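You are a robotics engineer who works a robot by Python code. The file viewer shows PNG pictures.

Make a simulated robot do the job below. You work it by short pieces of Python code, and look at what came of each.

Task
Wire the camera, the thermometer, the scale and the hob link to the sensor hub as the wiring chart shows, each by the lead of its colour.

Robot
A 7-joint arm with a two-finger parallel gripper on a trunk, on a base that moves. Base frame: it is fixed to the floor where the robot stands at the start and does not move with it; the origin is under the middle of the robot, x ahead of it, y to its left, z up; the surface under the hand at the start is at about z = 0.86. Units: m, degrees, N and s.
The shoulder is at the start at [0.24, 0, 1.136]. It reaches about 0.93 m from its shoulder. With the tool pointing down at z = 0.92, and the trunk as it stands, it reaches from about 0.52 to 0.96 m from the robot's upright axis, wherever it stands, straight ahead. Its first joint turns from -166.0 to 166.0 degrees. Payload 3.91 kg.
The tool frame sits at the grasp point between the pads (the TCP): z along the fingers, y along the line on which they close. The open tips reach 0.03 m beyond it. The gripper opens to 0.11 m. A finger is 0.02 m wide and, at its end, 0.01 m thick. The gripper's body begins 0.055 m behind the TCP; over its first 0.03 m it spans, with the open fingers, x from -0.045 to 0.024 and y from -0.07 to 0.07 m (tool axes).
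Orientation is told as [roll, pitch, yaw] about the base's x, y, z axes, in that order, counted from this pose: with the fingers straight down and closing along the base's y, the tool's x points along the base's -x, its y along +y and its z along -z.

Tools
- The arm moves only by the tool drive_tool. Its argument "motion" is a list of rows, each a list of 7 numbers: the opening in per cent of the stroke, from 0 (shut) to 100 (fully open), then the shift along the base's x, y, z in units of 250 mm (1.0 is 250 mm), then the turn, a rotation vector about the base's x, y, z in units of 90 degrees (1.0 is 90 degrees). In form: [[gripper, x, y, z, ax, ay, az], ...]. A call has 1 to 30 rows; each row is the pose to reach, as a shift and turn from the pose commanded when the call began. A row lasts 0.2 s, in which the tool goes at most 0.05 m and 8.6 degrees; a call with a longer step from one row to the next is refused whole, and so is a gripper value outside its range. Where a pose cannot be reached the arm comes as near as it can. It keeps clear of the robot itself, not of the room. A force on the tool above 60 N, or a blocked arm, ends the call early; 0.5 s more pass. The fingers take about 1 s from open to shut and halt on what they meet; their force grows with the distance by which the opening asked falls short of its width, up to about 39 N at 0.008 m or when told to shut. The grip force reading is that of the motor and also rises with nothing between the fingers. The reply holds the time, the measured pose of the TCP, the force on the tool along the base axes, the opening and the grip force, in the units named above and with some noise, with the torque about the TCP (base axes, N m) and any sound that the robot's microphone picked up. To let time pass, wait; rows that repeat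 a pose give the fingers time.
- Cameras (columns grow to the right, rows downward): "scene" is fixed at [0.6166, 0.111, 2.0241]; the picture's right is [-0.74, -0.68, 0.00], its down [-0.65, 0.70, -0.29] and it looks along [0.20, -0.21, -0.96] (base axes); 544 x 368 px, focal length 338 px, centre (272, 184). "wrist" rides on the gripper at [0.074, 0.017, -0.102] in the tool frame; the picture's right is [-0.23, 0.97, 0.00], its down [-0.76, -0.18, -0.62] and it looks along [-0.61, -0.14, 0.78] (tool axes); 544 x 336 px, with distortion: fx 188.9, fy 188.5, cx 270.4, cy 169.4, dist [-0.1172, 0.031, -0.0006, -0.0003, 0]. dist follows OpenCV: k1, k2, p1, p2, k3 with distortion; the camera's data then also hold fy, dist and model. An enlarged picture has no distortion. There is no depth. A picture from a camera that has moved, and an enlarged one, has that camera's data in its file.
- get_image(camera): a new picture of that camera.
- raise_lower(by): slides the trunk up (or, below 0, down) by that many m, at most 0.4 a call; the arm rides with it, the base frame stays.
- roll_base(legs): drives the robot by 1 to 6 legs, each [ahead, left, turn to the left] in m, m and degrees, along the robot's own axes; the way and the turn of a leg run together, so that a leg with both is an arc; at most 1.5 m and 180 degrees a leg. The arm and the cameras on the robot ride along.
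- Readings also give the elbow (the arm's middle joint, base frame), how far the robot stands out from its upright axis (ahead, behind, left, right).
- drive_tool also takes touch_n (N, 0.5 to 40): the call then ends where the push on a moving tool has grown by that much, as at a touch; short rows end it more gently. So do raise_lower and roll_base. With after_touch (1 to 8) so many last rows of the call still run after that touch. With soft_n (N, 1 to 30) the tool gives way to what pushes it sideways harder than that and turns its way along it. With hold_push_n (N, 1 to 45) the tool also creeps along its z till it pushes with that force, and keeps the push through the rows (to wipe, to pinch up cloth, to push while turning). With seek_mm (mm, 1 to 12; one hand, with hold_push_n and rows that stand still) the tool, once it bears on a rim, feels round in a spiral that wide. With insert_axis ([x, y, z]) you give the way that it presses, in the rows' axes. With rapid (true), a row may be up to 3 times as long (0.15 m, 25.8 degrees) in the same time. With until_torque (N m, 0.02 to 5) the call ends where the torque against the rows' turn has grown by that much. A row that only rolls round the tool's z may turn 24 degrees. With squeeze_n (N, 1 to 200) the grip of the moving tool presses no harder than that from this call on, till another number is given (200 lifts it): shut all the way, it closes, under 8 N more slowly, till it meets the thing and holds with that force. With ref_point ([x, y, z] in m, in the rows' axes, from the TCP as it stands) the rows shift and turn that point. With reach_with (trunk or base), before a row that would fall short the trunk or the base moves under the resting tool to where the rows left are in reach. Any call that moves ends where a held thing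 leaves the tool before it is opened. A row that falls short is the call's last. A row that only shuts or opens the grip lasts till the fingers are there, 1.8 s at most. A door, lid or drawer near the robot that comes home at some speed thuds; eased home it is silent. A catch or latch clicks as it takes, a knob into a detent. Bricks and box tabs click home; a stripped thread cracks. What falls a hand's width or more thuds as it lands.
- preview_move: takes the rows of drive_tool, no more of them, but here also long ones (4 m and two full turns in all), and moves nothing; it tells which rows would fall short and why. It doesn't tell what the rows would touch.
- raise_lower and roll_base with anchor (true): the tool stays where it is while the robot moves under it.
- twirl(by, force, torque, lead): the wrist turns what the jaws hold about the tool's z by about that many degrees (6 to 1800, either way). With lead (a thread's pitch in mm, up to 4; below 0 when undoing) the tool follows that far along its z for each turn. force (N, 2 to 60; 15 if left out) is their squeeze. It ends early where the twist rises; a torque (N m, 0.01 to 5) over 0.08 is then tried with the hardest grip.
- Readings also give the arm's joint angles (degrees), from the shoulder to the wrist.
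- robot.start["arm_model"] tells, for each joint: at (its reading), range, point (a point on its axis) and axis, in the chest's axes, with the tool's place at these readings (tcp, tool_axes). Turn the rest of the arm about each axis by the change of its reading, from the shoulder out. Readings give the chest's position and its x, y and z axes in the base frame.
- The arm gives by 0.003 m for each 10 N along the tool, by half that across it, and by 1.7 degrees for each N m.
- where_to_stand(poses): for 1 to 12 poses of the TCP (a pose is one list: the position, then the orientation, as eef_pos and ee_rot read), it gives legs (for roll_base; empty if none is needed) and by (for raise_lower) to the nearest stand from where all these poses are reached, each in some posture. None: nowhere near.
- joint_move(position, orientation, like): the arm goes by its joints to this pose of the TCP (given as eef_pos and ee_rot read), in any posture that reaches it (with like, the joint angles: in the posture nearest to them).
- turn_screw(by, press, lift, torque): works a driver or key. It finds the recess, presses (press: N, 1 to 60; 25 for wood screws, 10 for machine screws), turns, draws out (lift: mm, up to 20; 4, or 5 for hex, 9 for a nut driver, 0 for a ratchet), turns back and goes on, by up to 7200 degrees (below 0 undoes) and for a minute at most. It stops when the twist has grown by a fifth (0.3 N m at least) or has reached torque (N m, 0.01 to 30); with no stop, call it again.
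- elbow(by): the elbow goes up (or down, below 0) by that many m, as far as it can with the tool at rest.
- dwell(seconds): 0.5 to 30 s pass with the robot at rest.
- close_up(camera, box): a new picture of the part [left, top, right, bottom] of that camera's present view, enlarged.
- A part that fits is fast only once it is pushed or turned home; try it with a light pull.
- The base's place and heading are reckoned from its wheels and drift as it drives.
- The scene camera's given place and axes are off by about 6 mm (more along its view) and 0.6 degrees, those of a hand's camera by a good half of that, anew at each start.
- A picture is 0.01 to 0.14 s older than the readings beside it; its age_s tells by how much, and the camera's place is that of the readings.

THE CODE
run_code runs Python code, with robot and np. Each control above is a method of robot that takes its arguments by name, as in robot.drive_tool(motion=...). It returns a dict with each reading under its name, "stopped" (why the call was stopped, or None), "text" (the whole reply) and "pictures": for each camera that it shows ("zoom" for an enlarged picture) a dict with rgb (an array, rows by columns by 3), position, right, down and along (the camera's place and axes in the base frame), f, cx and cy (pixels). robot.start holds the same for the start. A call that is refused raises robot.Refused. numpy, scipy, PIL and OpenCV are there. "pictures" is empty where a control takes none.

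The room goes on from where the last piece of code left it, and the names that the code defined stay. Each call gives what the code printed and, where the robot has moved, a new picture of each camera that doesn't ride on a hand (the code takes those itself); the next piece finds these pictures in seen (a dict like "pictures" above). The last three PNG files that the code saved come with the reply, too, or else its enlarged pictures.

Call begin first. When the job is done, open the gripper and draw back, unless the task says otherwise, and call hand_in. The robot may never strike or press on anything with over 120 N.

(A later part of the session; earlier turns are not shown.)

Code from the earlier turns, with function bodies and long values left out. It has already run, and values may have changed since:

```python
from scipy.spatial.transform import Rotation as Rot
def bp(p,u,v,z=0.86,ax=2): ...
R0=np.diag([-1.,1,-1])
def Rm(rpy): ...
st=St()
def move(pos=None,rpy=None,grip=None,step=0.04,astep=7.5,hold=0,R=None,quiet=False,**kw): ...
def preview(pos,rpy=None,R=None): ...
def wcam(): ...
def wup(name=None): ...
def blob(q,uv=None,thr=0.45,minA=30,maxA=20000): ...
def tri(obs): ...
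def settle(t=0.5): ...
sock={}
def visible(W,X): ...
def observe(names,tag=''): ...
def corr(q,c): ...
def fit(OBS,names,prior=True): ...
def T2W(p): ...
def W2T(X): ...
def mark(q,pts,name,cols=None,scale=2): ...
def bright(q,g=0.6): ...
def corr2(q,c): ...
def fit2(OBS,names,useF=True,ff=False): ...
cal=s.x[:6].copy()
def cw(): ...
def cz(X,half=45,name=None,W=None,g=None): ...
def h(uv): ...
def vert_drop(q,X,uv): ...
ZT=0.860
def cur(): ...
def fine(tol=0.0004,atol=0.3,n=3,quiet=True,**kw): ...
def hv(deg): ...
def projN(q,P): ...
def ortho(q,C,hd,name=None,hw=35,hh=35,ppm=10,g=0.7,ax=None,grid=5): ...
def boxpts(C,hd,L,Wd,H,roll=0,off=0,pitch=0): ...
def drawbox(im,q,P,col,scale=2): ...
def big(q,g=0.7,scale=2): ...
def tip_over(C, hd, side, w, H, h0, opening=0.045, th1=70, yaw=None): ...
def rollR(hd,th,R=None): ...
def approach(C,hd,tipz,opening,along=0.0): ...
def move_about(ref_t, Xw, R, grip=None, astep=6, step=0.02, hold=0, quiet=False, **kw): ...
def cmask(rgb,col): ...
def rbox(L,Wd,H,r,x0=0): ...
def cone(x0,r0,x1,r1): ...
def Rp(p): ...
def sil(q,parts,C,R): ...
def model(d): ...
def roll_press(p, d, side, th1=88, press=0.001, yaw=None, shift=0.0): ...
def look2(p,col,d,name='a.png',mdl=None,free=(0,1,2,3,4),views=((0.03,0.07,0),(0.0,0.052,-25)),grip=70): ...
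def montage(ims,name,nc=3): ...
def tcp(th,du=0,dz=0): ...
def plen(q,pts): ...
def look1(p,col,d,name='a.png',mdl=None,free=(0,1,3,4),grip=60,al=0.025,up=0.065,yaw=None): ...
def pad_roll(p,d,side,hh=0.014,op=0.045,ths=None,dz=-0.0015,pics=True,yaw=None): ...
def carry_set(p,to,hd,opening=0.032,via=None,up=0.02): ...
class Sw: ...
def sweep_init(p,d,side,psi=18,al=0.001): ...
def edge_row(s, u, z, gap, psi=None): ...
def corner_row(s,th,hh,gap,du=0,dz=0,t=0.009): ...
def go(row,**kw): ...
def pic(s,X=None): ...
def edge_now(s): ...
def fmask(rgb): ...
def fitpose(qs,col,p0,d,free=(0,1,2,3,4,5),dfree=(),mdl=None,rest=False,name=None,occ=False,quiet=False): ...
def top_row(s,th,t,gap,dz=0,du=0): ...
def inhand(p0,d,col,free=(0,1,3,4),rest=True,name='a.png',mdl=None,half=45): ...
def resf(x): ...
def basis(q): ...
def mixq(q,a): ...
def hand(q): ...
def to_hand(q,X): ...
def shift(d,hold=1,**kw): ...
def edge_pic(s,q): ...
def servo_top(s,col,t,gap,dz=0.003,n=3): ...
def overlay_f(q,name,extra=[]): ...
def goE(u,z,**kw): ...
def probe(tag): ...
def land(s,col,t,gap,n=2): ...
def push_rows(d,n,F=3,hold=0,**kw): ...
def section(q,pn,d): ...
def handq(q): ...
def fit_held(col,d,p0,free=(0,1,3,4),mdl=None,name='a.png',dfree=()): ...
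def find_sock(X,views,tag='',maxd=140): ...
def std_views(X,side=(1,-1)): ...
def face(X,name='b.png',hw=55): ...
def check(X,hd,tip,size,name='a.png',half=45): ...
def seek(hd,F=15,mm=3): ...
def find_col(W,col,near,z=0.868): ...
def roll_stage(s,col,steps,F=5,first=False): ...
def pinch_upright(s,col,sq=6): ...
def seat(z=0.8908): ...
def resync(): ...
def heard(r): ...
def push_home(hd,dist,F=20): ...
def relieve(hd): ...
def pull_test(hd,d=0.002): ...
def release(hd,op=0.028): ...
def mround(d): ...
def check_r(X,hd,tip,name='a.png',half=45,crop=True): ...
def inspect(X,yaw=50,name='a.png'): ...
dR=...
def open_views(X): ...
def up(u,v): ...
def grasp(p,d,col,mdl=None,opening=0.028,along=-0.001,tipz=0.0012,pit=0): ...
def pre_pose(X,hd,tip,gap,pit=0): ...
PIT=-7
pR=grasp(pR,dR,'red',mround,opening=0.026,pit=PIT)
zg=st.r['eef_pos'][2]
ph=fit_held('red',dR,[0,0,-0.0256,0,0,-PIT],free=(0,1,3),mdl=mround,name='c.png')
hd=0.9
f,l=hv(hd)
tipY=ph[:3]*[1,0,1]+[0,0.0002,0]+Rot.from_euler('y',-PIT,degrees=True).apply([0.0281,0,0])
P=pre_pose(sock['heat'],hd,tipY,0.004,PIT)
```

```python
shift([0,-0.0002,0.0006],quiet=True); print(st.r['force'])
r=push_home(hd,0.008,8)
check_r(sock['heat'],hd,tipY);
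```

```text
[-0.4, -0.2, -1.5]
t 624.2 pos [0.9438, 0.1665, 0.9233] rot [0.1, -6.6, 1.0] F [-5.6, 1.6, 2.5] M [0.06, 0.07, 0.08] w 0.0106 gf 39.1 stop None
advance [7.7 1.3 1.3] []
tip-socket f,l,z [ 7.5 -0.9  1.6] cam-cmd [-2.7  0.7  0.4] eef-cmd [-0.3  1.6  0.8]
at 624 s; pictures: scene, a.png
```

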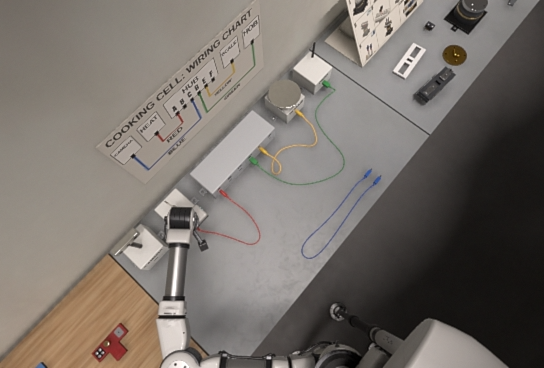

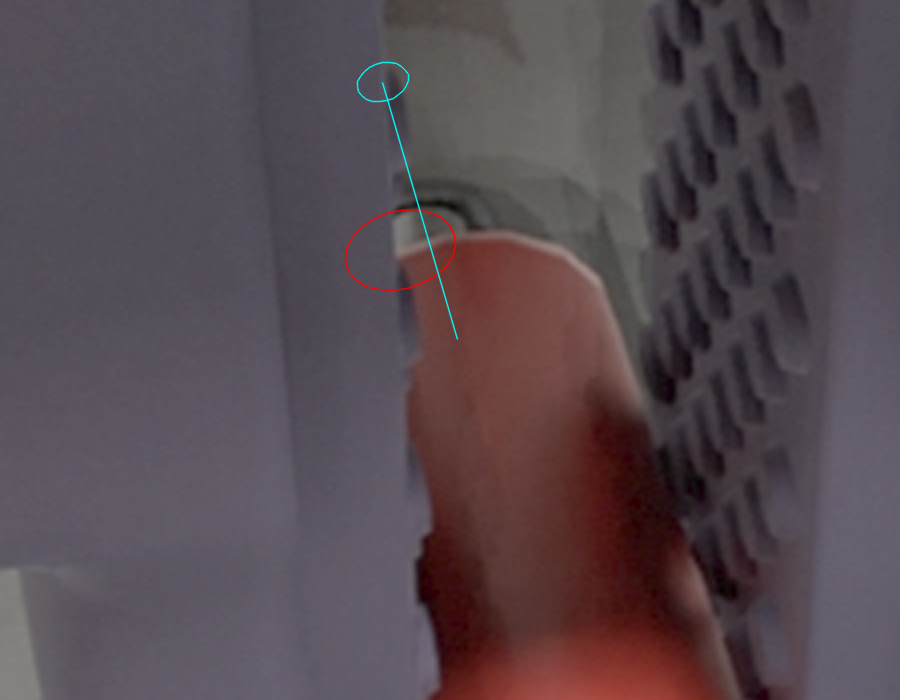

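```python
r=push_home(hd,0.0105,15)
check_r(sock['heat'],hd,tipY)
def release(hd,op=0.028):
    f,l=hv(hd); move(grip=op/0.11*100,hold=3,quiet=True); resync()
    shift(-f*0.012+[0,0,0.032],step=0.005,touch_n=6)
if heard(r):
    relieve(hd); pull_test(hd,0.002); release(hd,0.024)
    move([0.87,0.12,0.99],quiet=True); move(grip=70,rpy=[0,0,0],hold=2,quiet=True); move([0.89,0.15,0.995],[0,-10,40],quiet=True); cz(sock['heat']-[0.012,0,0],half=45,name='b.png',g=0.7)
```

```text
t 627.2 pos [0.9501, 0.1672, 0.9217] rot [0.2, -6.3, 0.9] F [-17.6, 1.6, 2.0] M [0.05, 0.28, 0.08] w 0.0106 gf 39.3 stop None
  !! off by 0.005031808283034139 time: 627.2
eef_pos: [0.9501, 0.1672, 0.9217]
ee_rot: [0.2, -6.3, 0.9]
force: [-17.6, 1.6, 2.0]
moment: [0.05, 0.28, 0.08]
width: 0.0106
gripper_force: 39.3
joint angles: [-46.1, 93.9, 93.2, 93.1, 91.0, 82.7, 131.5]
elbow: [0.6555, 0.4047, 1.1432]
joints allow a turn about the tool's z of: [40.0, -300.0]
trunk travel left (down, up): [-0.636, 0.046]
robot x, y, heading: [0.1417, 0.1719, -0.6]
stan
advance [ 6.3  0.7 -1.6] ['heard: snap']
tip-socket f,l,z [13.5 -1.4  0.2] cam-cmd [-7.  -0.  -0.8] eef-cmd [-4.5  2.1 -0.8]
t 629.3 pos [0.9497, 0.1673, 0.9212] rot [0.0, -7.3, 1.0] F [2.1, 2.7, 2.6] M [0.07, -0.09, 0.09] w 0.0106 gf 39.5 stop None
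pull [9.2, 0.8, -0.5] [8.59, 0.79, 0.52] [0.9487, 0.1676, 0.9225] []
push [-1.0, 2.6, 1.2] [0.9489, 0.1676, 0.9228] []
t 631.1 pos [0.9489, 0.1676, 0.9228] rot [0.1, -6.9, 0.9] F [-1.0, 2.6, 1.2] M [0.09, -0.01, 0.09] w 0.0106 gf 39.1 stop None
t 634.1 pos [0.9382, 0.1666, 0.9535] rot [0.1, -7.0, 0.9] F [1.1, 0.6, -0.7] M [-0.02, -0.01, -0.02] w 0.0245 gf 0.2 stop None
at 638 s; pictures: scene, a.png, b.png
```

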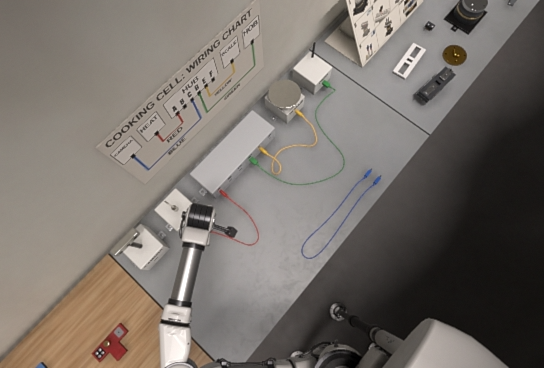

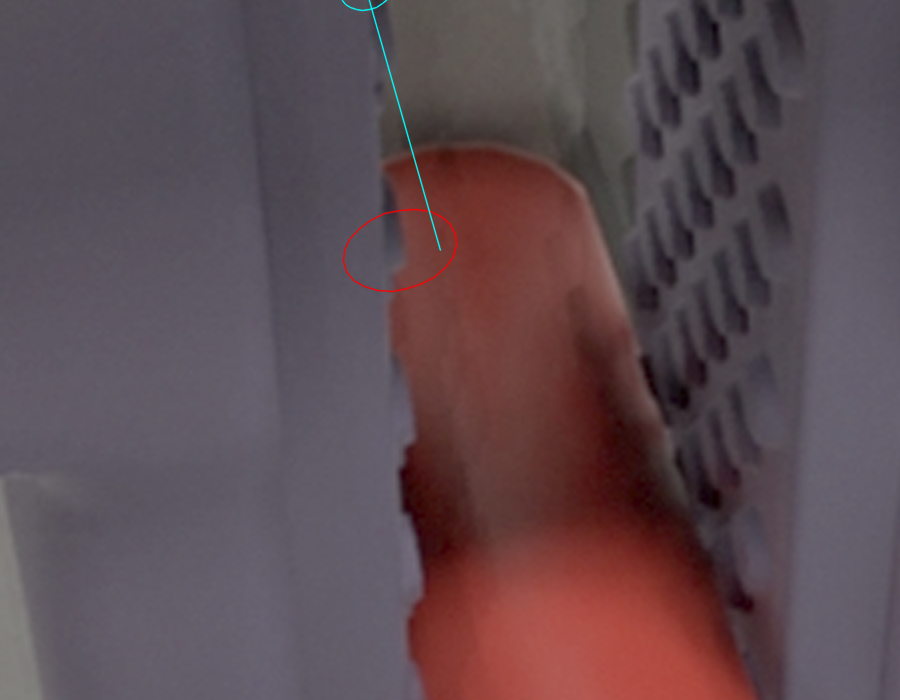

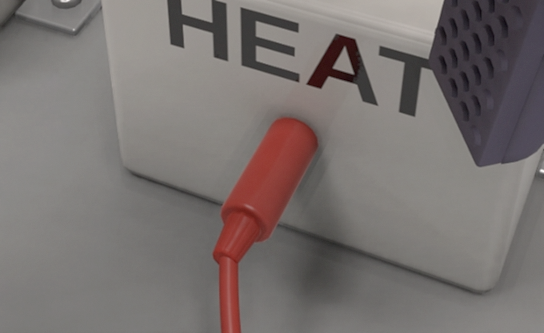

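```python
move([0.80,0.0,1.02],[0,0,0],quiet=True); move([0.70,-0.25,1.0],[0,0,-20],quiet=True)
preview([0.625,-0.40,0.95],[0,0,-85])
move([0.66,-0.39,0.93],[0,-20,-10],grip=100); print(st.r['joint angles']); W=corr(wup('w.png'),cal)
```

```text
every row is in reach
t 642.9 pos [0.6593, -0.39, 0.9296] rot [-0.3, -20.0, -9.9] F [1.0, 0.6, -0.5] M [0.0, 0.01, 0.0] w 0.1101 gf 0.1 stop None
[28.5, 100.8, 102.5, 82.7, 97.4, 82.6, 77.7]
at 643 s; pictures: scene, w.png
```

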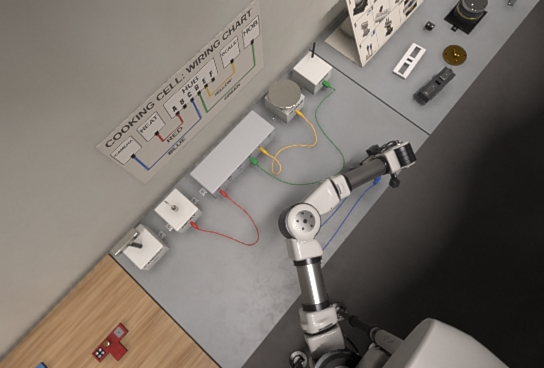

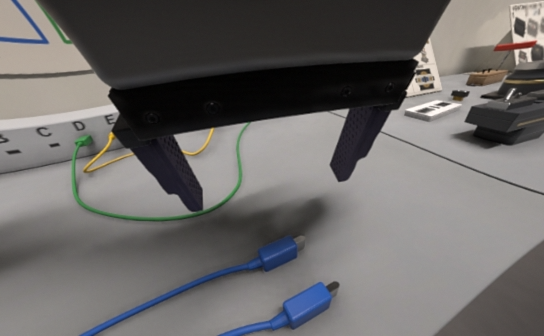

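```python
b1=bp(W,543-279,335-253,0.868); b2=bp(W,543-307,335-305,0.868); print(b1,b2)
qb1=[cz(b1,half=50)]
move([b1[0],b1[1]-0.025,0.935],[0,0,-86],grip=100); print(st.r['joint angles']); qb1.append(cz(b1,half=50)); q2=cz(b2,half=50)
ortho(cz((b1+b2)/2,half=65),[(b1[0]+b2[0])/2,(b1[1]+b2[1])/2,0.877],-90,'b.png',hw=35,hh=35)
move([b1[0],b1[1]+0.0,0.925],[0,-25,-86],grip=100); qb1.append(cz(b1,half=50))
dB=[0.026,0.009,0.017,0.0038]
pb1,dB=fitpose(qb1,'blue',list(b1)+[-92,0,0],dB,free=(0,1,2,3),dfree=(0,1,2,3),name='a.png')
```

```text
[ 0.6288 -0.3807  0.868 ] [ 0.589  -0.3817  0.868 ]
t 645.7 pos [0.6299, -0.4044, 0.934] rot [-0.4, 0.2, -85.7] F [-0.4, 0.1, 0.2] M [0.04, 0.0, 0.03] w 0.1101 gf 0.0 stop None
[31.3, 95.8, 95.5, 70.4, 82.3, 86.8, 164.2]
t 647.0 pos [0.63, -0.3798, 0.9247] rot [-0.3, -25.1, -85.6] F [-0.1, -0.3, 0.4] M [0.01, -0.02, 0.01] w 0.1101 gf 0.1 stop None
pose [  0.6293  -0.3792   0.8681 -88.166    0.       0.    ] dims [27.3459 11.8393 15.5177  4.4142] cost 147.0
at 647 s; pictures: scene, b.png, a.png
```

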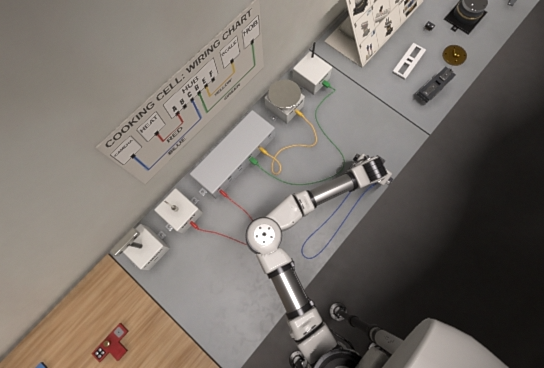

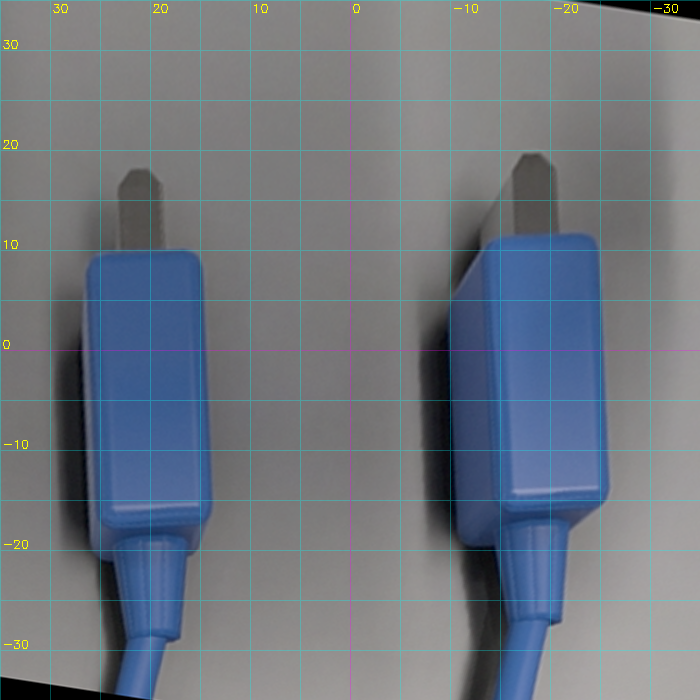

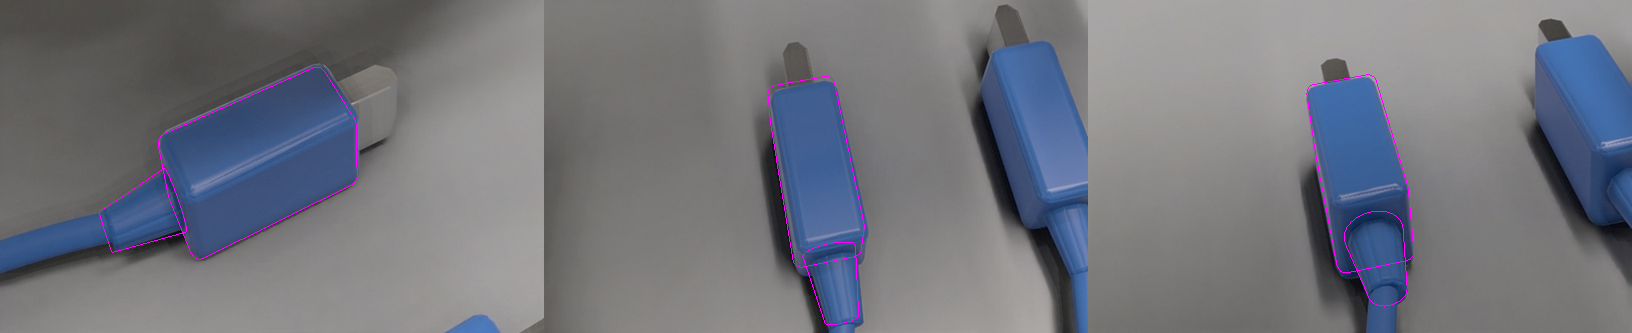

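```python
dB=np.array([0.0273,0.0114,0.0168,0.0041]); resync()
pb1=np.array([0.6293,-0.3785,0.8684,-88.2,0,0])
pb1=grasp(pb1,dB,'blue',opening=0.026,along=0,tipz=0.003)
move(st.pos+[0.01,0.0,0.07],step=0.012,quiet=True)
move([0.73,-0.27,1.0],[0,0,-40],step=0.02,quiet=True)
move([0.77,-0.05,1.02],[0,0,10],step=0.02,quiet=True)
move([0.73,0.17,0.98],[0,0,45],step=0.02,quiet=True)
move([0.745,0.27,0.91],[0,0,45],step=0.015); print(st.r['joint angles']); wup('w.png');
```

```text
pose [  0.6299  -0.3795   0.8684 -88.014    0.       0.    ] dims [27.3 11.4 16.8  4.1] cost 38.4
err [3.3568 0.9231 0.    ]
t 653.4 pos [0.6319, -0.3788, 0.8901] rot [0.0, 0.2, -88.1] F [0.3, -0.4, 0.0] M [0.04, 0.02, 0.04] w 0.0264 gf 0.0 stop stopped in row 13: the force on the tool changed by as much as was asked; the commanded pose now lies on the row's line, as far along as the tool got
t 655.1 pos [0.6318, -0.3776, 0.8929] rot [0.0, 0.3, -88.1] F [0.1, -0.4, 1.1] M [0.02, -0.02, -0.01] w 0.0105 gf 39.0 stop None
t 666.6 pos [0.7449, 0.273, 0.9099] rot [-0.2, -0.3, 44.7] F [0.4, -0.1, 0.5] M [-0.01, -0.04, 0.02] w 0.0105 gf 39.4 stop None
[-79.3, 100.8, 96.3, 128.7, 85.7, 78.2, 86.7]
at 667 s; pictures: scene, a.png, w.png
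```

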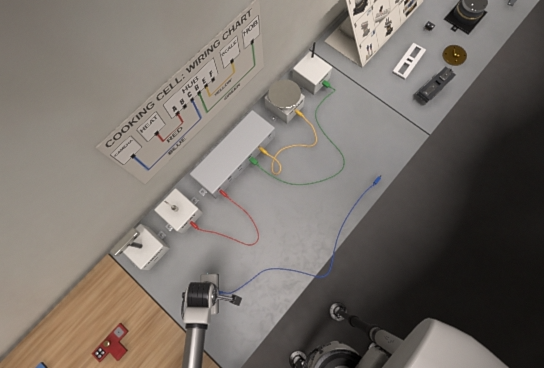

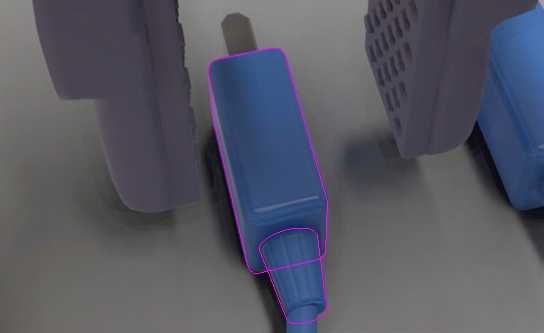

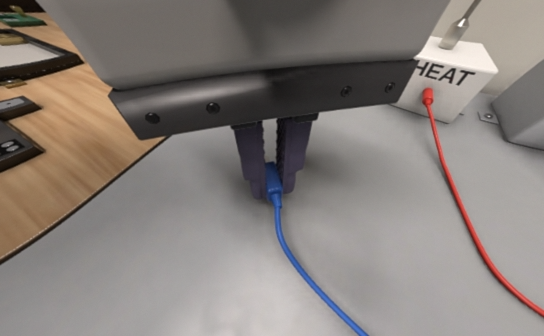

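```python
move([0.80,0.285,0.905],[0,0,45],step=0.01,quiet=True)
move([0.80,0.285,0.8925],step=0.002,touch_n=3); move(grip=29,hold=3,quiet=True); shift([0,0,0.03],quiet=True); resync()
pb1=look1([0.80,0.285,0.869,47,0,0],'blue',dB,al=0.01)
for side in(1,-1):
    s=sweep_init(pb1,dB,side,26,0); row=top_row(s,s.th0,0.005,0.021,0.003); preview(row[1],R=row[2])
```

```text
t 670.2 pos [0.7999, 0.2867, 0.8917] rot [-0.2, -0.3, 44.7] F [-1.0, -0.1, -0.8] M [-0.01, -0.02, -0.01] w 0.0105 gf 38.8 stop None
pose [ 0.7976  0.2849  0.8684 43.5391  0.      0.    ] dims [27.3 11.4 16.8  4.1] cost 2.3
pose [ 0.7976  0.2849  0.8685 43.5586  0.6636  0.    ] dims [27.3 11.4 16.8  4.1] cost 1.4
every row is in reach
every row is in reach
at 674 s; pictures: scene, a.png
```

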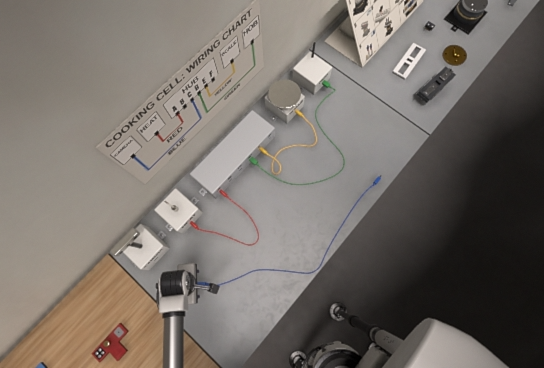

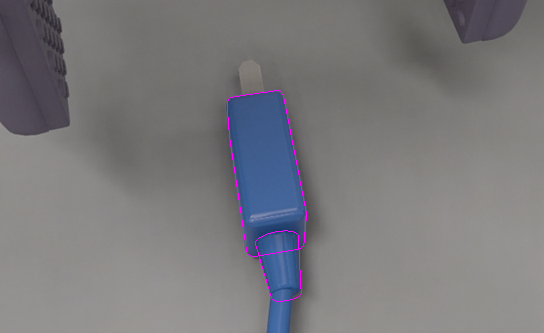

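```python
s=sweep_init(pb1,dB,-1,psi=26,al=0)
s=land(s,'blue',0.0055,0.0207)
roll_stage(s,'blue',[(0.004,0.0004),(0.003,0),(0.0025,-0.0004)],first=True)
```

```text
pose [ 0.7974  0.2848  0.8685 45.0407 -1.1356  0.    ] dims [27.3 11.4 16.8  4.1] cost 16.7
err u,z,f [ 1.0634 -0.3805  2.5096]
pose [ 0.799   0.2848  0.8685 45.6387 -0.7145  0.    ] dims [27.3 11.4 16.8  4.1] cost 8.9
err u,z,f [ 1.1946 -1.198   1.3419]
t 679.1 pos [0.7849, 0.3028, 0.9003] rot [-25.8, 0.1, 43.7] F [-0.4, -0.4, 0.6] M [-0.04, 0.02, 0.05] w 0.0213 gf 0.0 stop stopped in row 8: the force on the tool changed by as much as was asked; the commanded pose now lies on the row's line, as far along as the tool got
pose [ 0.7968  0.2855  0.8685 42.8678 -0.6844  0.    ] dims [27.3 11.4 16.8  4.1] cost 8.0
edge u,z,f [-4.3744 17.1319  0.245 ] t 7.2305467814079405
pose [ 0.7998  0.2834  0.8692 42.7993 13.0636  0.    ] dims [27.3 11.4 16.8  4.1] cost 7.6
{'P0': array([ 0.1, -3.3, 46. ]), 'P1': array([-0.1,  5.5, 38.8]), 'P2': array([-0. , -5.1, 25.8]), 'P3': array([  0.1, -14. ,  33. ])} rel rpy [39.2  0.3 -0.9] half gap 10.7
[ 0.951  17.2991  0.8018] [0.9, 0.0, 4.2] 0.0214 1.3 None
pose [ 0.8016  0.2803  0.8696 42.8016 25.953   0.    ] dims [27.3 11.4 16.8  4.1] cost 6.3
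{'P0': array([-0.4, -0.3, 44.8]), 'P1': array([-0.6,  6.7, 35.8]), 'P2': array([-0.5, -6.5, 25.5]), 'P3': array([ -0.3, -13.5,  34.5])} rel rpy [52.1  0.5 -0.8] half gap 10.8
[ 5.6446 17.4884 -0.4081] [0.0, -1.0, 3.9] 0.0216 1.3 None
pose [ 0.8045  0.2805  0.8695 43.2089 40.6082  0.    ] dims [27.3 11.4 16.8  4.1] cost 12.6
{'P0': array([-0.6,  2.7, 42.1]), 'P1': array([-0.7,  7.2, 31.7]), 'P2': array([-0.6, -8.2, 25.1]), 'P3': array([ -0.5, -12.7,  35.5])} rel rpy [66.8  0.3 -0.4] half gap 10.8
[ 8.7447 16.3129  1.6431] [0.8, -1.3, 4.5] 0.0216 1.2 None
at 686 s; pictures: scene, a.png, b.png
```

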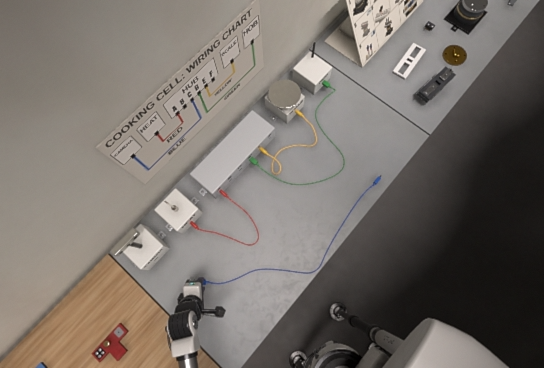

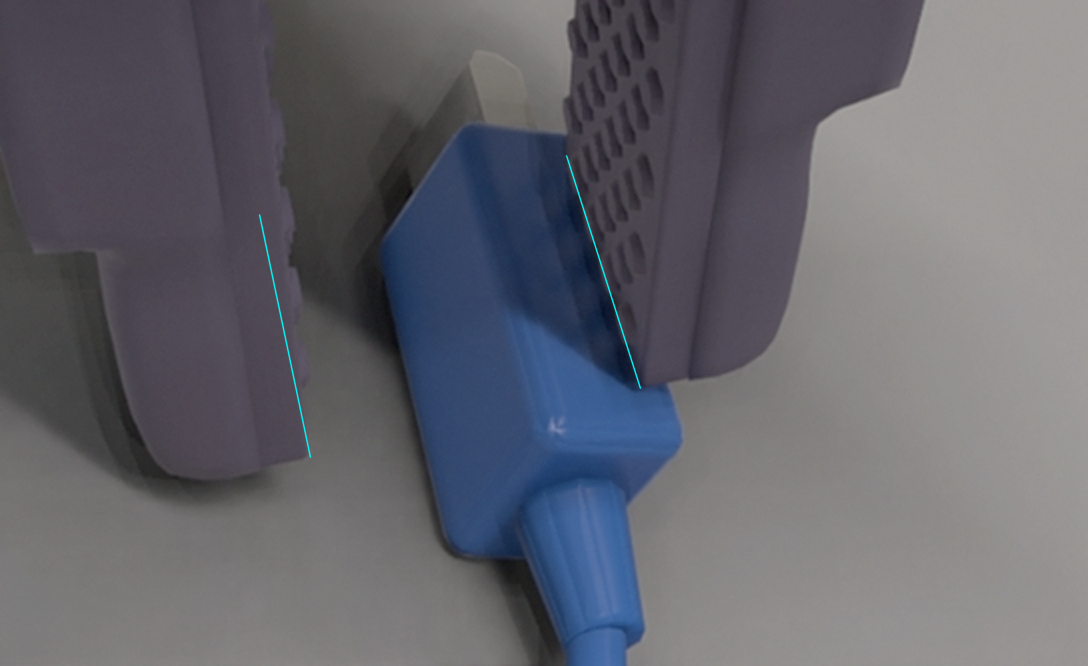

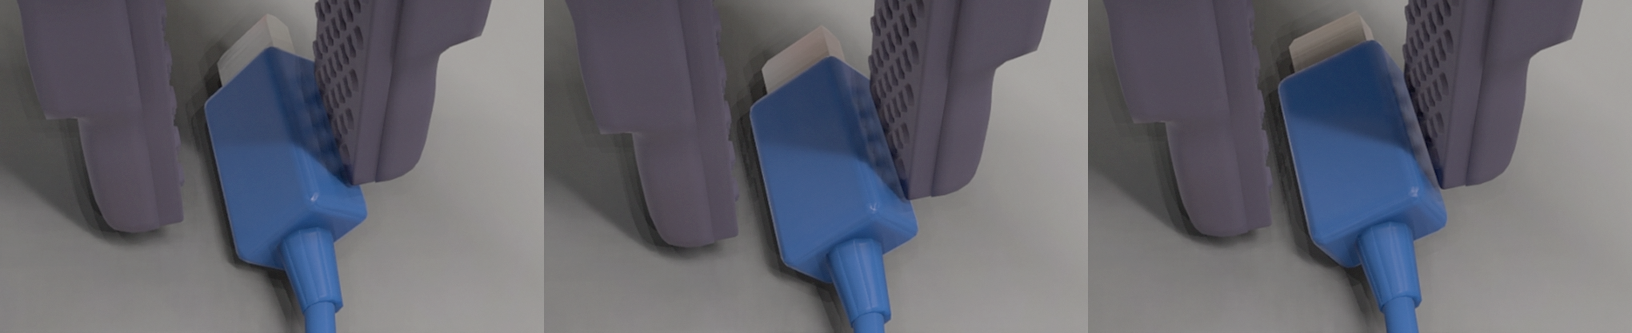

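```python
roll_stage(s,'blue',[(0.002,-0.0007)])
```

```text
pose [ 0.8014  0.2803  0.8692 49.2922 49.8796  0.    ] dims [27.3 11.4 16.8  4.1] cost 4.9
{'P0': array([-0.5,  6.6, 37.7]), 'P1': array([ 0.2,  9.3, 26.6]), 'P2': array([-1.1, -6.9, 22.5]), 'P3': array([-1.8, -9.7, 33.6])} rel rpy [75.8 -2.4  5.1] half gap 10.149999999999999
[10.0957 13.6799 -0.8797] [-0.2, 0.0, 5.0] 0.0203 0.1 None
at 688 s; pictures: scene, b.png
```

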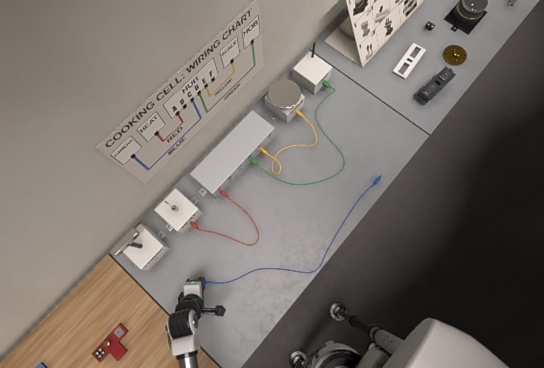

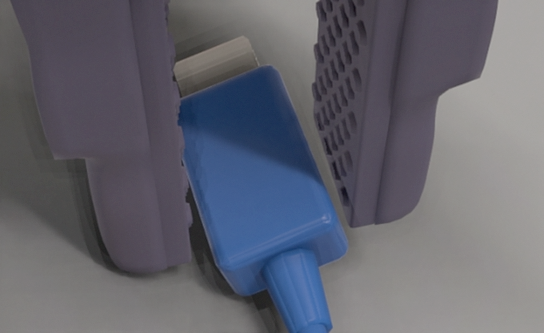

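```python
pinch_upright(s,'blue')
```

```text
t 689.8 pos [0.7936, 0.2935, 0.8945] rot [-26.0, 0.3, 43.7] F [1.4, -1.2, 3.2] M [-0.01, -0.04, -0.02] w 0.0173 gf 6.8 stop None
pose [ 0.8024  0.2829  0.8689 44.3085 55.798   0.    ] dims [27.3 11.4 16.8  4.1] cost 3.0
{'P0': array([-1.6,  7.3, 37.7]), 'P1': array([-1.5,  8.9, 26.4]), 'P2': array([-1.6, -7.7, 24. ]), 'P3': array([-1.7, -9.3, 35.3])} rel rpy [82.  -0.4  0.3] half gap 8.65
t 692.9 pos [0.806, 0.2779, 0.9007] rot [0.0, 0.1, 42.9] F [-0.6, -0.1, -0.9] M [-0.02, 0.02, -0.02] w 0.0173 gf 7.2 stop None
at 693 s; pictures: scene, a.png
```

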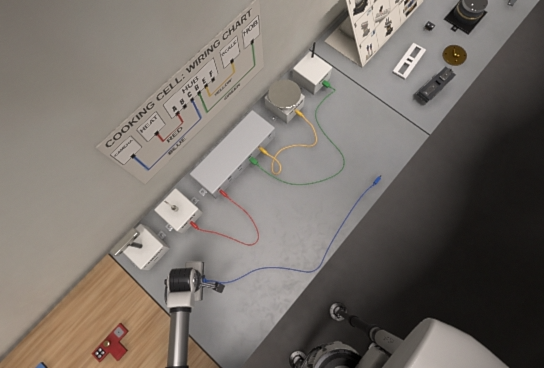

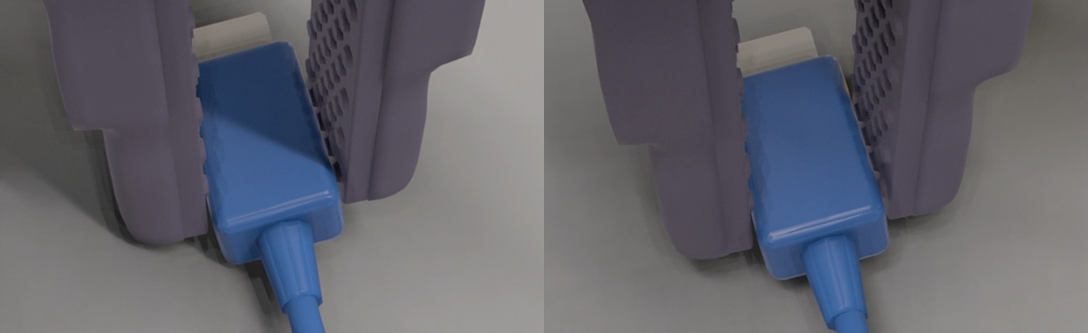

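```python
PIT=-9; ref=np.array([0,0,0.031])
move_about(ref,st.pos+st.R@ref+[0,0,0.001],Rm([0,PIT,s.p[3]]),astep=4,quiet=True)
seat(0.8915); zg=st.r['eef_pos'][2]
shift([0,0,0.03],step=0.01,quiet=True)
ph=fit_held('blue',dB,[0,0,-0.0258,0,90,-PIT],free=(0,1,3,4),name='b.png')
ph2=fit_held('blue',dB,ph,free=(0,1,2,3,4,5),name='c.png')
```

```text
t 696.2 pos [0.8029, 0.2769, 0.8944] rot [-0.2, -8.9, 42.6] F [-0.1, 0.9, 2.2] M [0.02, 0.02, -0.02] w 0.0167 gf 3.2 stop None
t 697.1 pos [0.8016, 0.2766, 0.8923] rot [-0.2, -9.0, 42.6] F [1.2, 0.4, 4.6] M [0.0, 0.0, 0.0] w 0.0167 gf 3.9 stop None
t 698.0 pos [0.8015, 0.2766, 0.892] rot [-0.2, -9.1, 42.8] F [0.3, -0.2, 5.7] M [0.03, -0.02, 0.01] w 0.0158 gf 39.0 stop None
pose [ 0.0002  0.0006 -0.0258  2.6586 95.6327  9.    ] dims [27.3 11.4 16.8  4.1] cost 16.0
pose [ 0.0032 -0.0002 -0.0307  1.2059 91.1511  6.1967] dims [27.3 11.4 16.8  4.1] cost 0.9
at 699 s; pictures: scene, a.png, b.png, c.png
```

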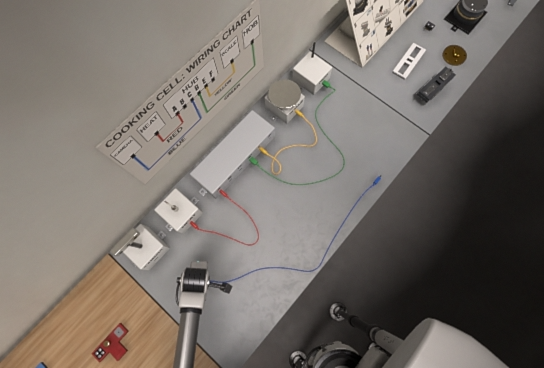

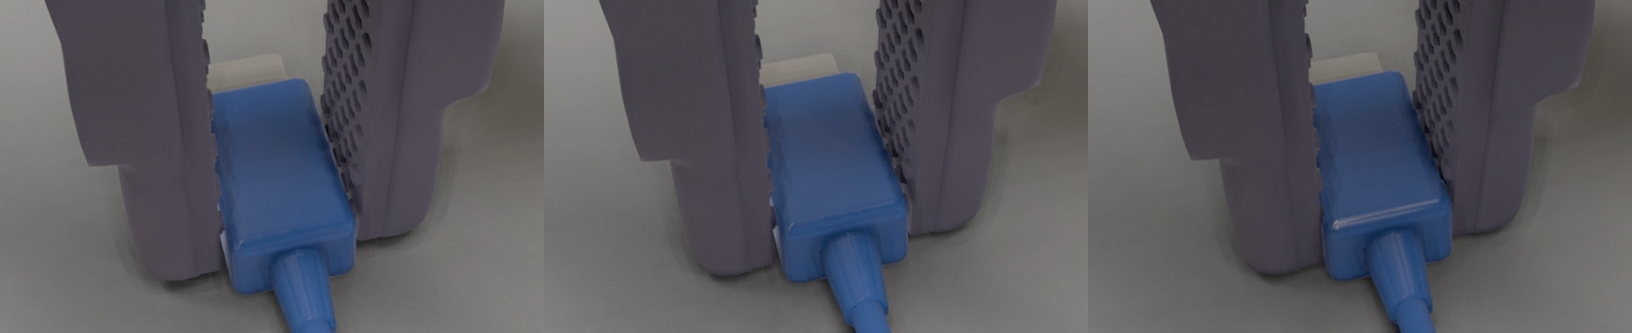

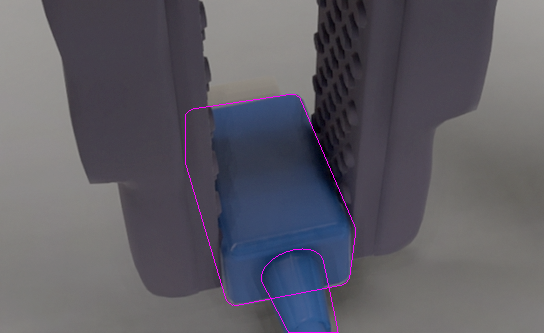

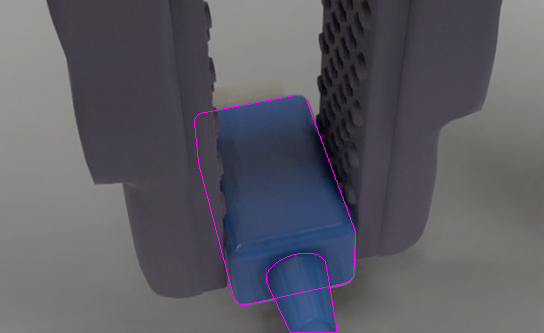

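```python
resync(); move([0.86,0.31,0.935],[0,PIT,0.9],step=0.015,quiet=True)
X=np.array([0.962,0.3266,0.895])
sock['cam']=find_sock(X,[([X[0]-0.08,X[1]-0.055,0.925],[0,-25,0]),([X[0]-0.06,X[1]-0.05,0.95],[0,PIT,0]),([X[0]-0.06,X[1]+0.07,0.95],[0,PIT,0]),([X[0]-0.08,X[1]+0.07,0.925],[0,-25,0])],'cam',maxd=70)
hd=0.9; f,l=hv(hd); szB=(0.012,0.0045)
tipB=np.array([ph[0],0,-0.0262])+Rot.from_euler('y',-PIT,degrees=True).apply([0.0227,0,0])
sock['cam'][2]=0.8955
P=pre_pose(sock['cam'],hd,tipB,0.005,PIT); print(P,zg+0.0293)
move(P+[-0.025,0,0.003],[0,PIT,hd],step=0.015,quiet=True)
move(P,step=0.003,touch_n=4); print(st.r['joint angles'])
check(sock['cam'],hd,tipB,szB,name='b.png');
```

```text
cam [0.9631 0.3264 0.8942] [np.float64(0.43), np.float64(0.48), np.float64(0.69), np.float64(0.53)]
[0.9311 0.3259 0.9213] 0.9213
t 708.9 pos [0.931, 0.3268, 0.9221] rot [0.1, -9.2, 1.1] F [0.8, -0.8, 0.3] M [-0.01, 0.01, 0.03] w 0.0159 gf 38.8 stop None
[-63.9, 96.7, 96.3, 94.8, 88.8, 75.5, 147.6]
tip-socket f,l,z [-7.2 -2.1  1. ] cam-cmd [-2.2 -2.1  1. ]
at 709 s; pictures: scene, a.png, b.png
```

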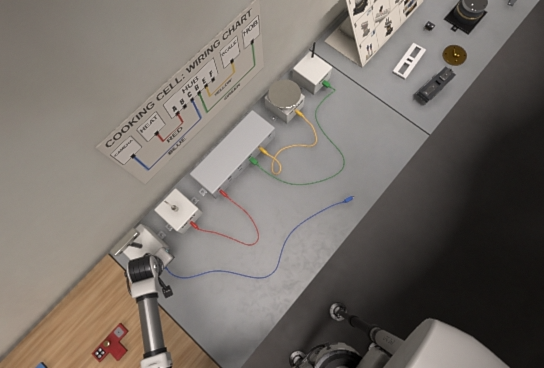

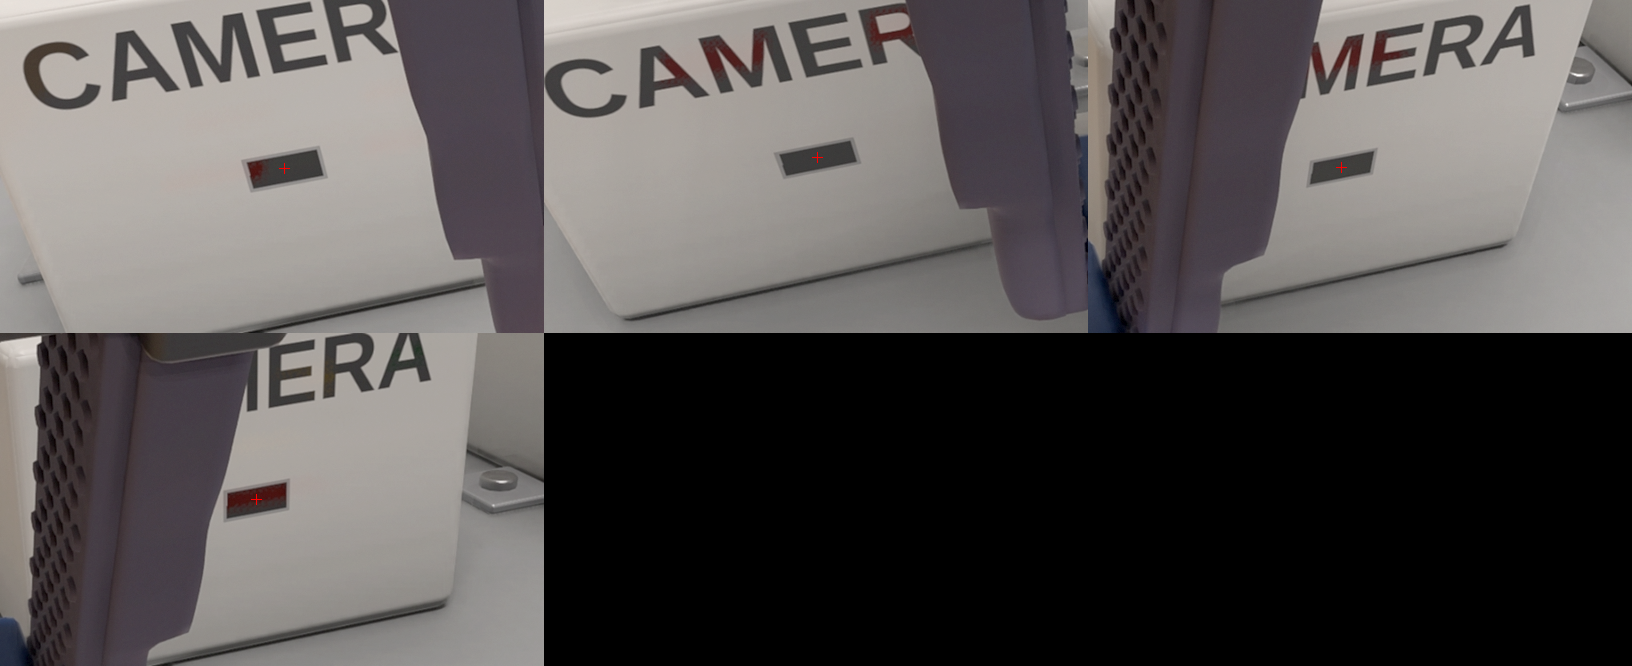

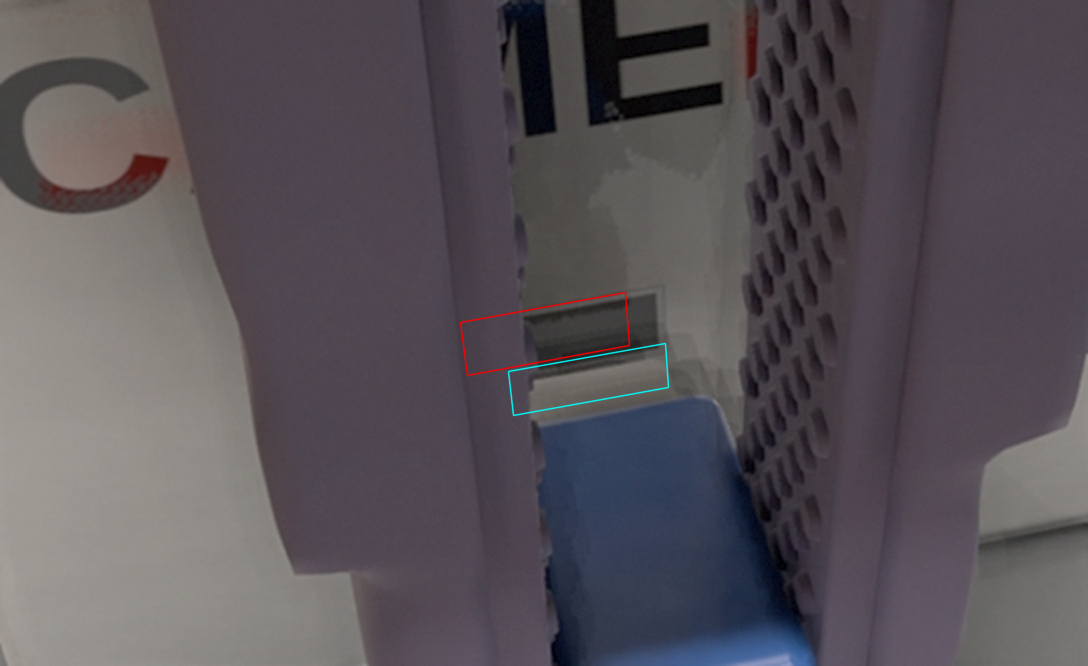

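```python
shift(f*0.002+[0,0,-0.0006],quiet=True)
r=push_home(hd,0.010,5)
check(sock['cam'],hd,tipB,szB);
```

```text
t 710.8 pos [0.9353, 0.3261, 0.9223] rot [0.1, -9.3, 1.1] F [0.0, 0.8, 1.9] M [-0.02, -0.04, 0.01] w 0.0159 gf 38.9 stop stopped in row 4: the force on the tool changed by as much as was asked; the commanded pose now lies on the row's line, as far along as the tool got
advance [ 1.9 -0.1  1.8] []
tip-socket f,l,z [-3.3  0.7  1. ] cam-cmd [-2.7  0.4 -0.1]
at 711 s; pictures: scene, a.png
```

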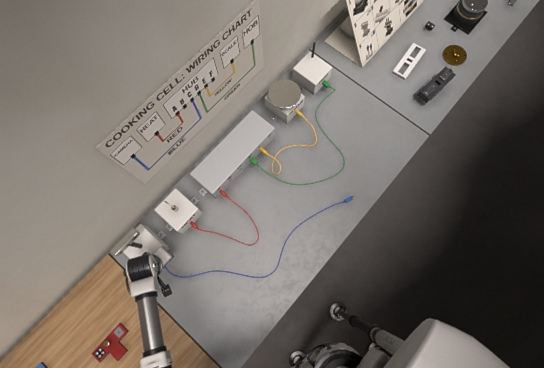

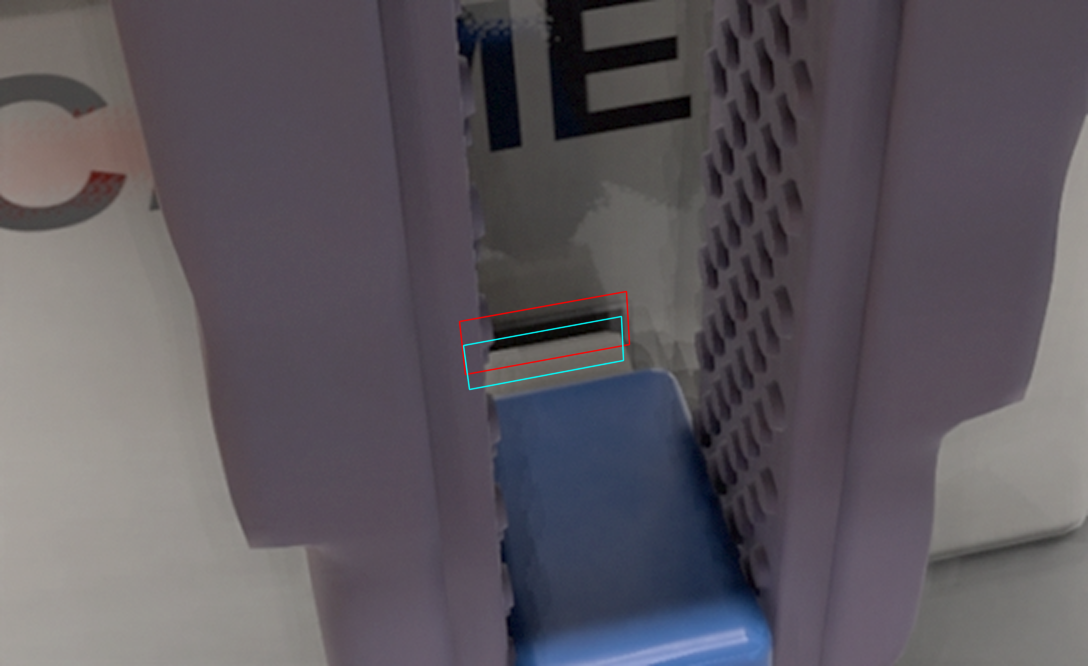

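```python
shift([0,0,0.0011],quiet=True); print(st.r['force'])
r=push_home(hd,0.006,6)
check(sock['cam'],hd,tipB,szB);
```

```text
[0.3, -0.9, -0.8]
t 713.9 pos [0.938, 0.3273, 0.9226] rot [0.2, -8.7, 1.0] F [1.5, 0.6, -0.1] M [0.01, -0.02, 0.03] w 0.0159 gf 39.4 stop stopped in row 8: the force on the tool changed by as much as was asked; the commanded pose now lies on the row's line, as far along as the tool got
advance [2.8 1.3 0. ] []
tip-socket f,l,z [ 0.9 -1.6  2.2] cam-cmd [-0.8 -2.9  1.1]
at 714 s; pictures: scene, a.png
```

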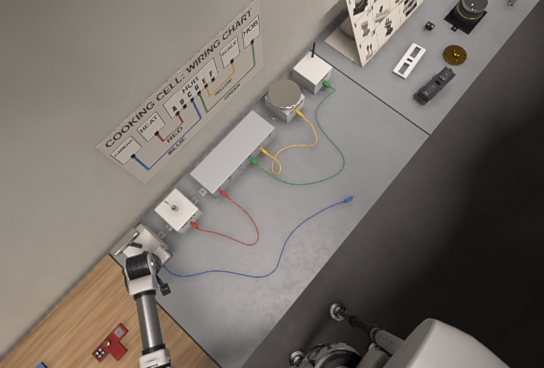

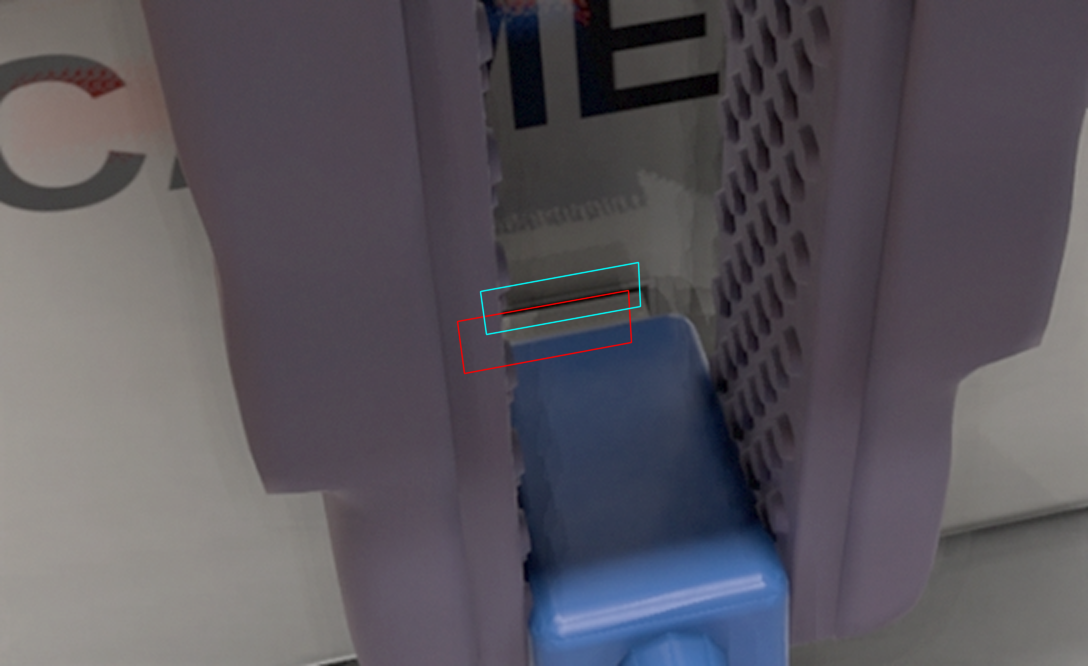

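```python
r=push_home(hd,0.0135,20)
check(sock['cam'],hd,tipB,szB);
```

```text
t 718.0 pos [0.9442, 0.3273, 0.923] rot [0.3, -8.1, 1.1] F [-5.3, -0.7, 1.6] M [0.03, 0.03, 0.04] w 0.0159 gf 39.8 stop stopped in row 17: the force on the tool changed by as much as was asked; the commanded pose now lies on the row's line, as far along as the tool got
advance [6.2 0.  0.4] ['heard: snap']
tip-socket f,l,z [ 7.2 -0.   1.2] cam-cmd [-0.5 -1.5 -0.1]
at 718 s; pictures: scene, a.png
```

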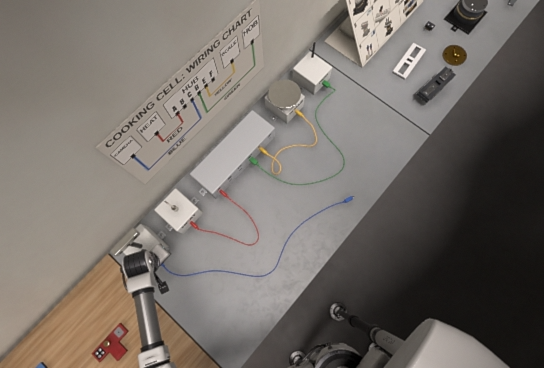

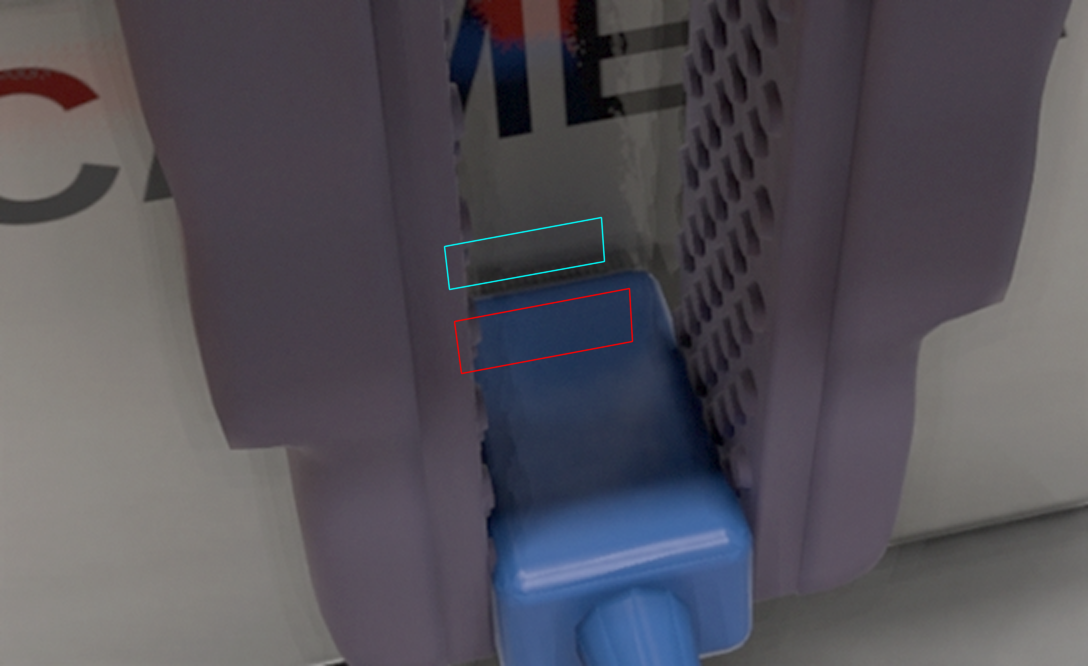

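```python
relieve(hd); pull_test(hd,0.0015); release(hd,0.028)
move([0.87,0.30,0.99],quiet=True); move(grip=70,rpy=[0,0,10],hold=2,quiet=True); move([0.885,0.30,0.995],[0,-10,45],quiet=True); cz(sock['cam']-[0.012,0,0],half=45,name='b.png',g=0.7)
Sx=robot.get_image(camera='scene')['pictures']['scene']; Y=bp(Sx,348,200,0.868); print(Y)
move([0.78,0.0,1.03],[0,0,0],quiet=True); move([0.66,-0.25,0.98],[0,0,-50],quiet=True)
move([Y[0],Y[1]+0.01,0.95],[0,0,-75],grip=60); print(st.r['joint angles']); W=corr(wup('w.png'),cal); b2=find_col(W,'blue',Y+[0,0.02,0],0.868); print(b2)
```

```text
t 718.7 pos [0.9439, 0.3273, 0.9227] rot [0.2, -8.8, 1.0] F [-0.2, 0.1, 1.0] M [0.0, 0.04, 0.0] w 0.0159 gf 39.4 stop None
pull [4.3, -0.7, 0.6] [3.54, -0.18, -0.46] [0.9438, 0.3273, 0.9226] []
push [-4.1, -0.6, 0.6] [0.944, 0.3273, 0.9228] []
t 721.9 pos [0.9439, 0.3273, 0.9227] rot [0.1, -8.8, 1.1] F [-0.3, 0.7, 0.4] M [0.01, 0.0, 0.03] w 0.0159 gf 38.8 stop None
t 725.1 pos [0.9311, 0.3269, 0.9537] rot [0.2, -8.8, 1.1] F [-0.1, -0.2, -0.4] M [-0.02, 0.0, 0.01] w 0.0278 gf 0.1 stop None
[ 0.6163 -0.2841  0.868 ]
t 733.8 pos [0.6168, -0.2752, 0.9499] rot [0.2, -0.1, -75.2] F [0.2, 0.7, 0.4] M [-0.01, 0.0, -0.02] w 0.0656 gf 0.1 stop None
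[10.6, 98.3, 92.3, 102.6, 82.5, 85.9, 142.2]
(array([ 0.6228, -0.256 ,  0.868 ]), np.float64(-107.94465468263265))
at 734 s; pictures: scene, b.png, w.png
```

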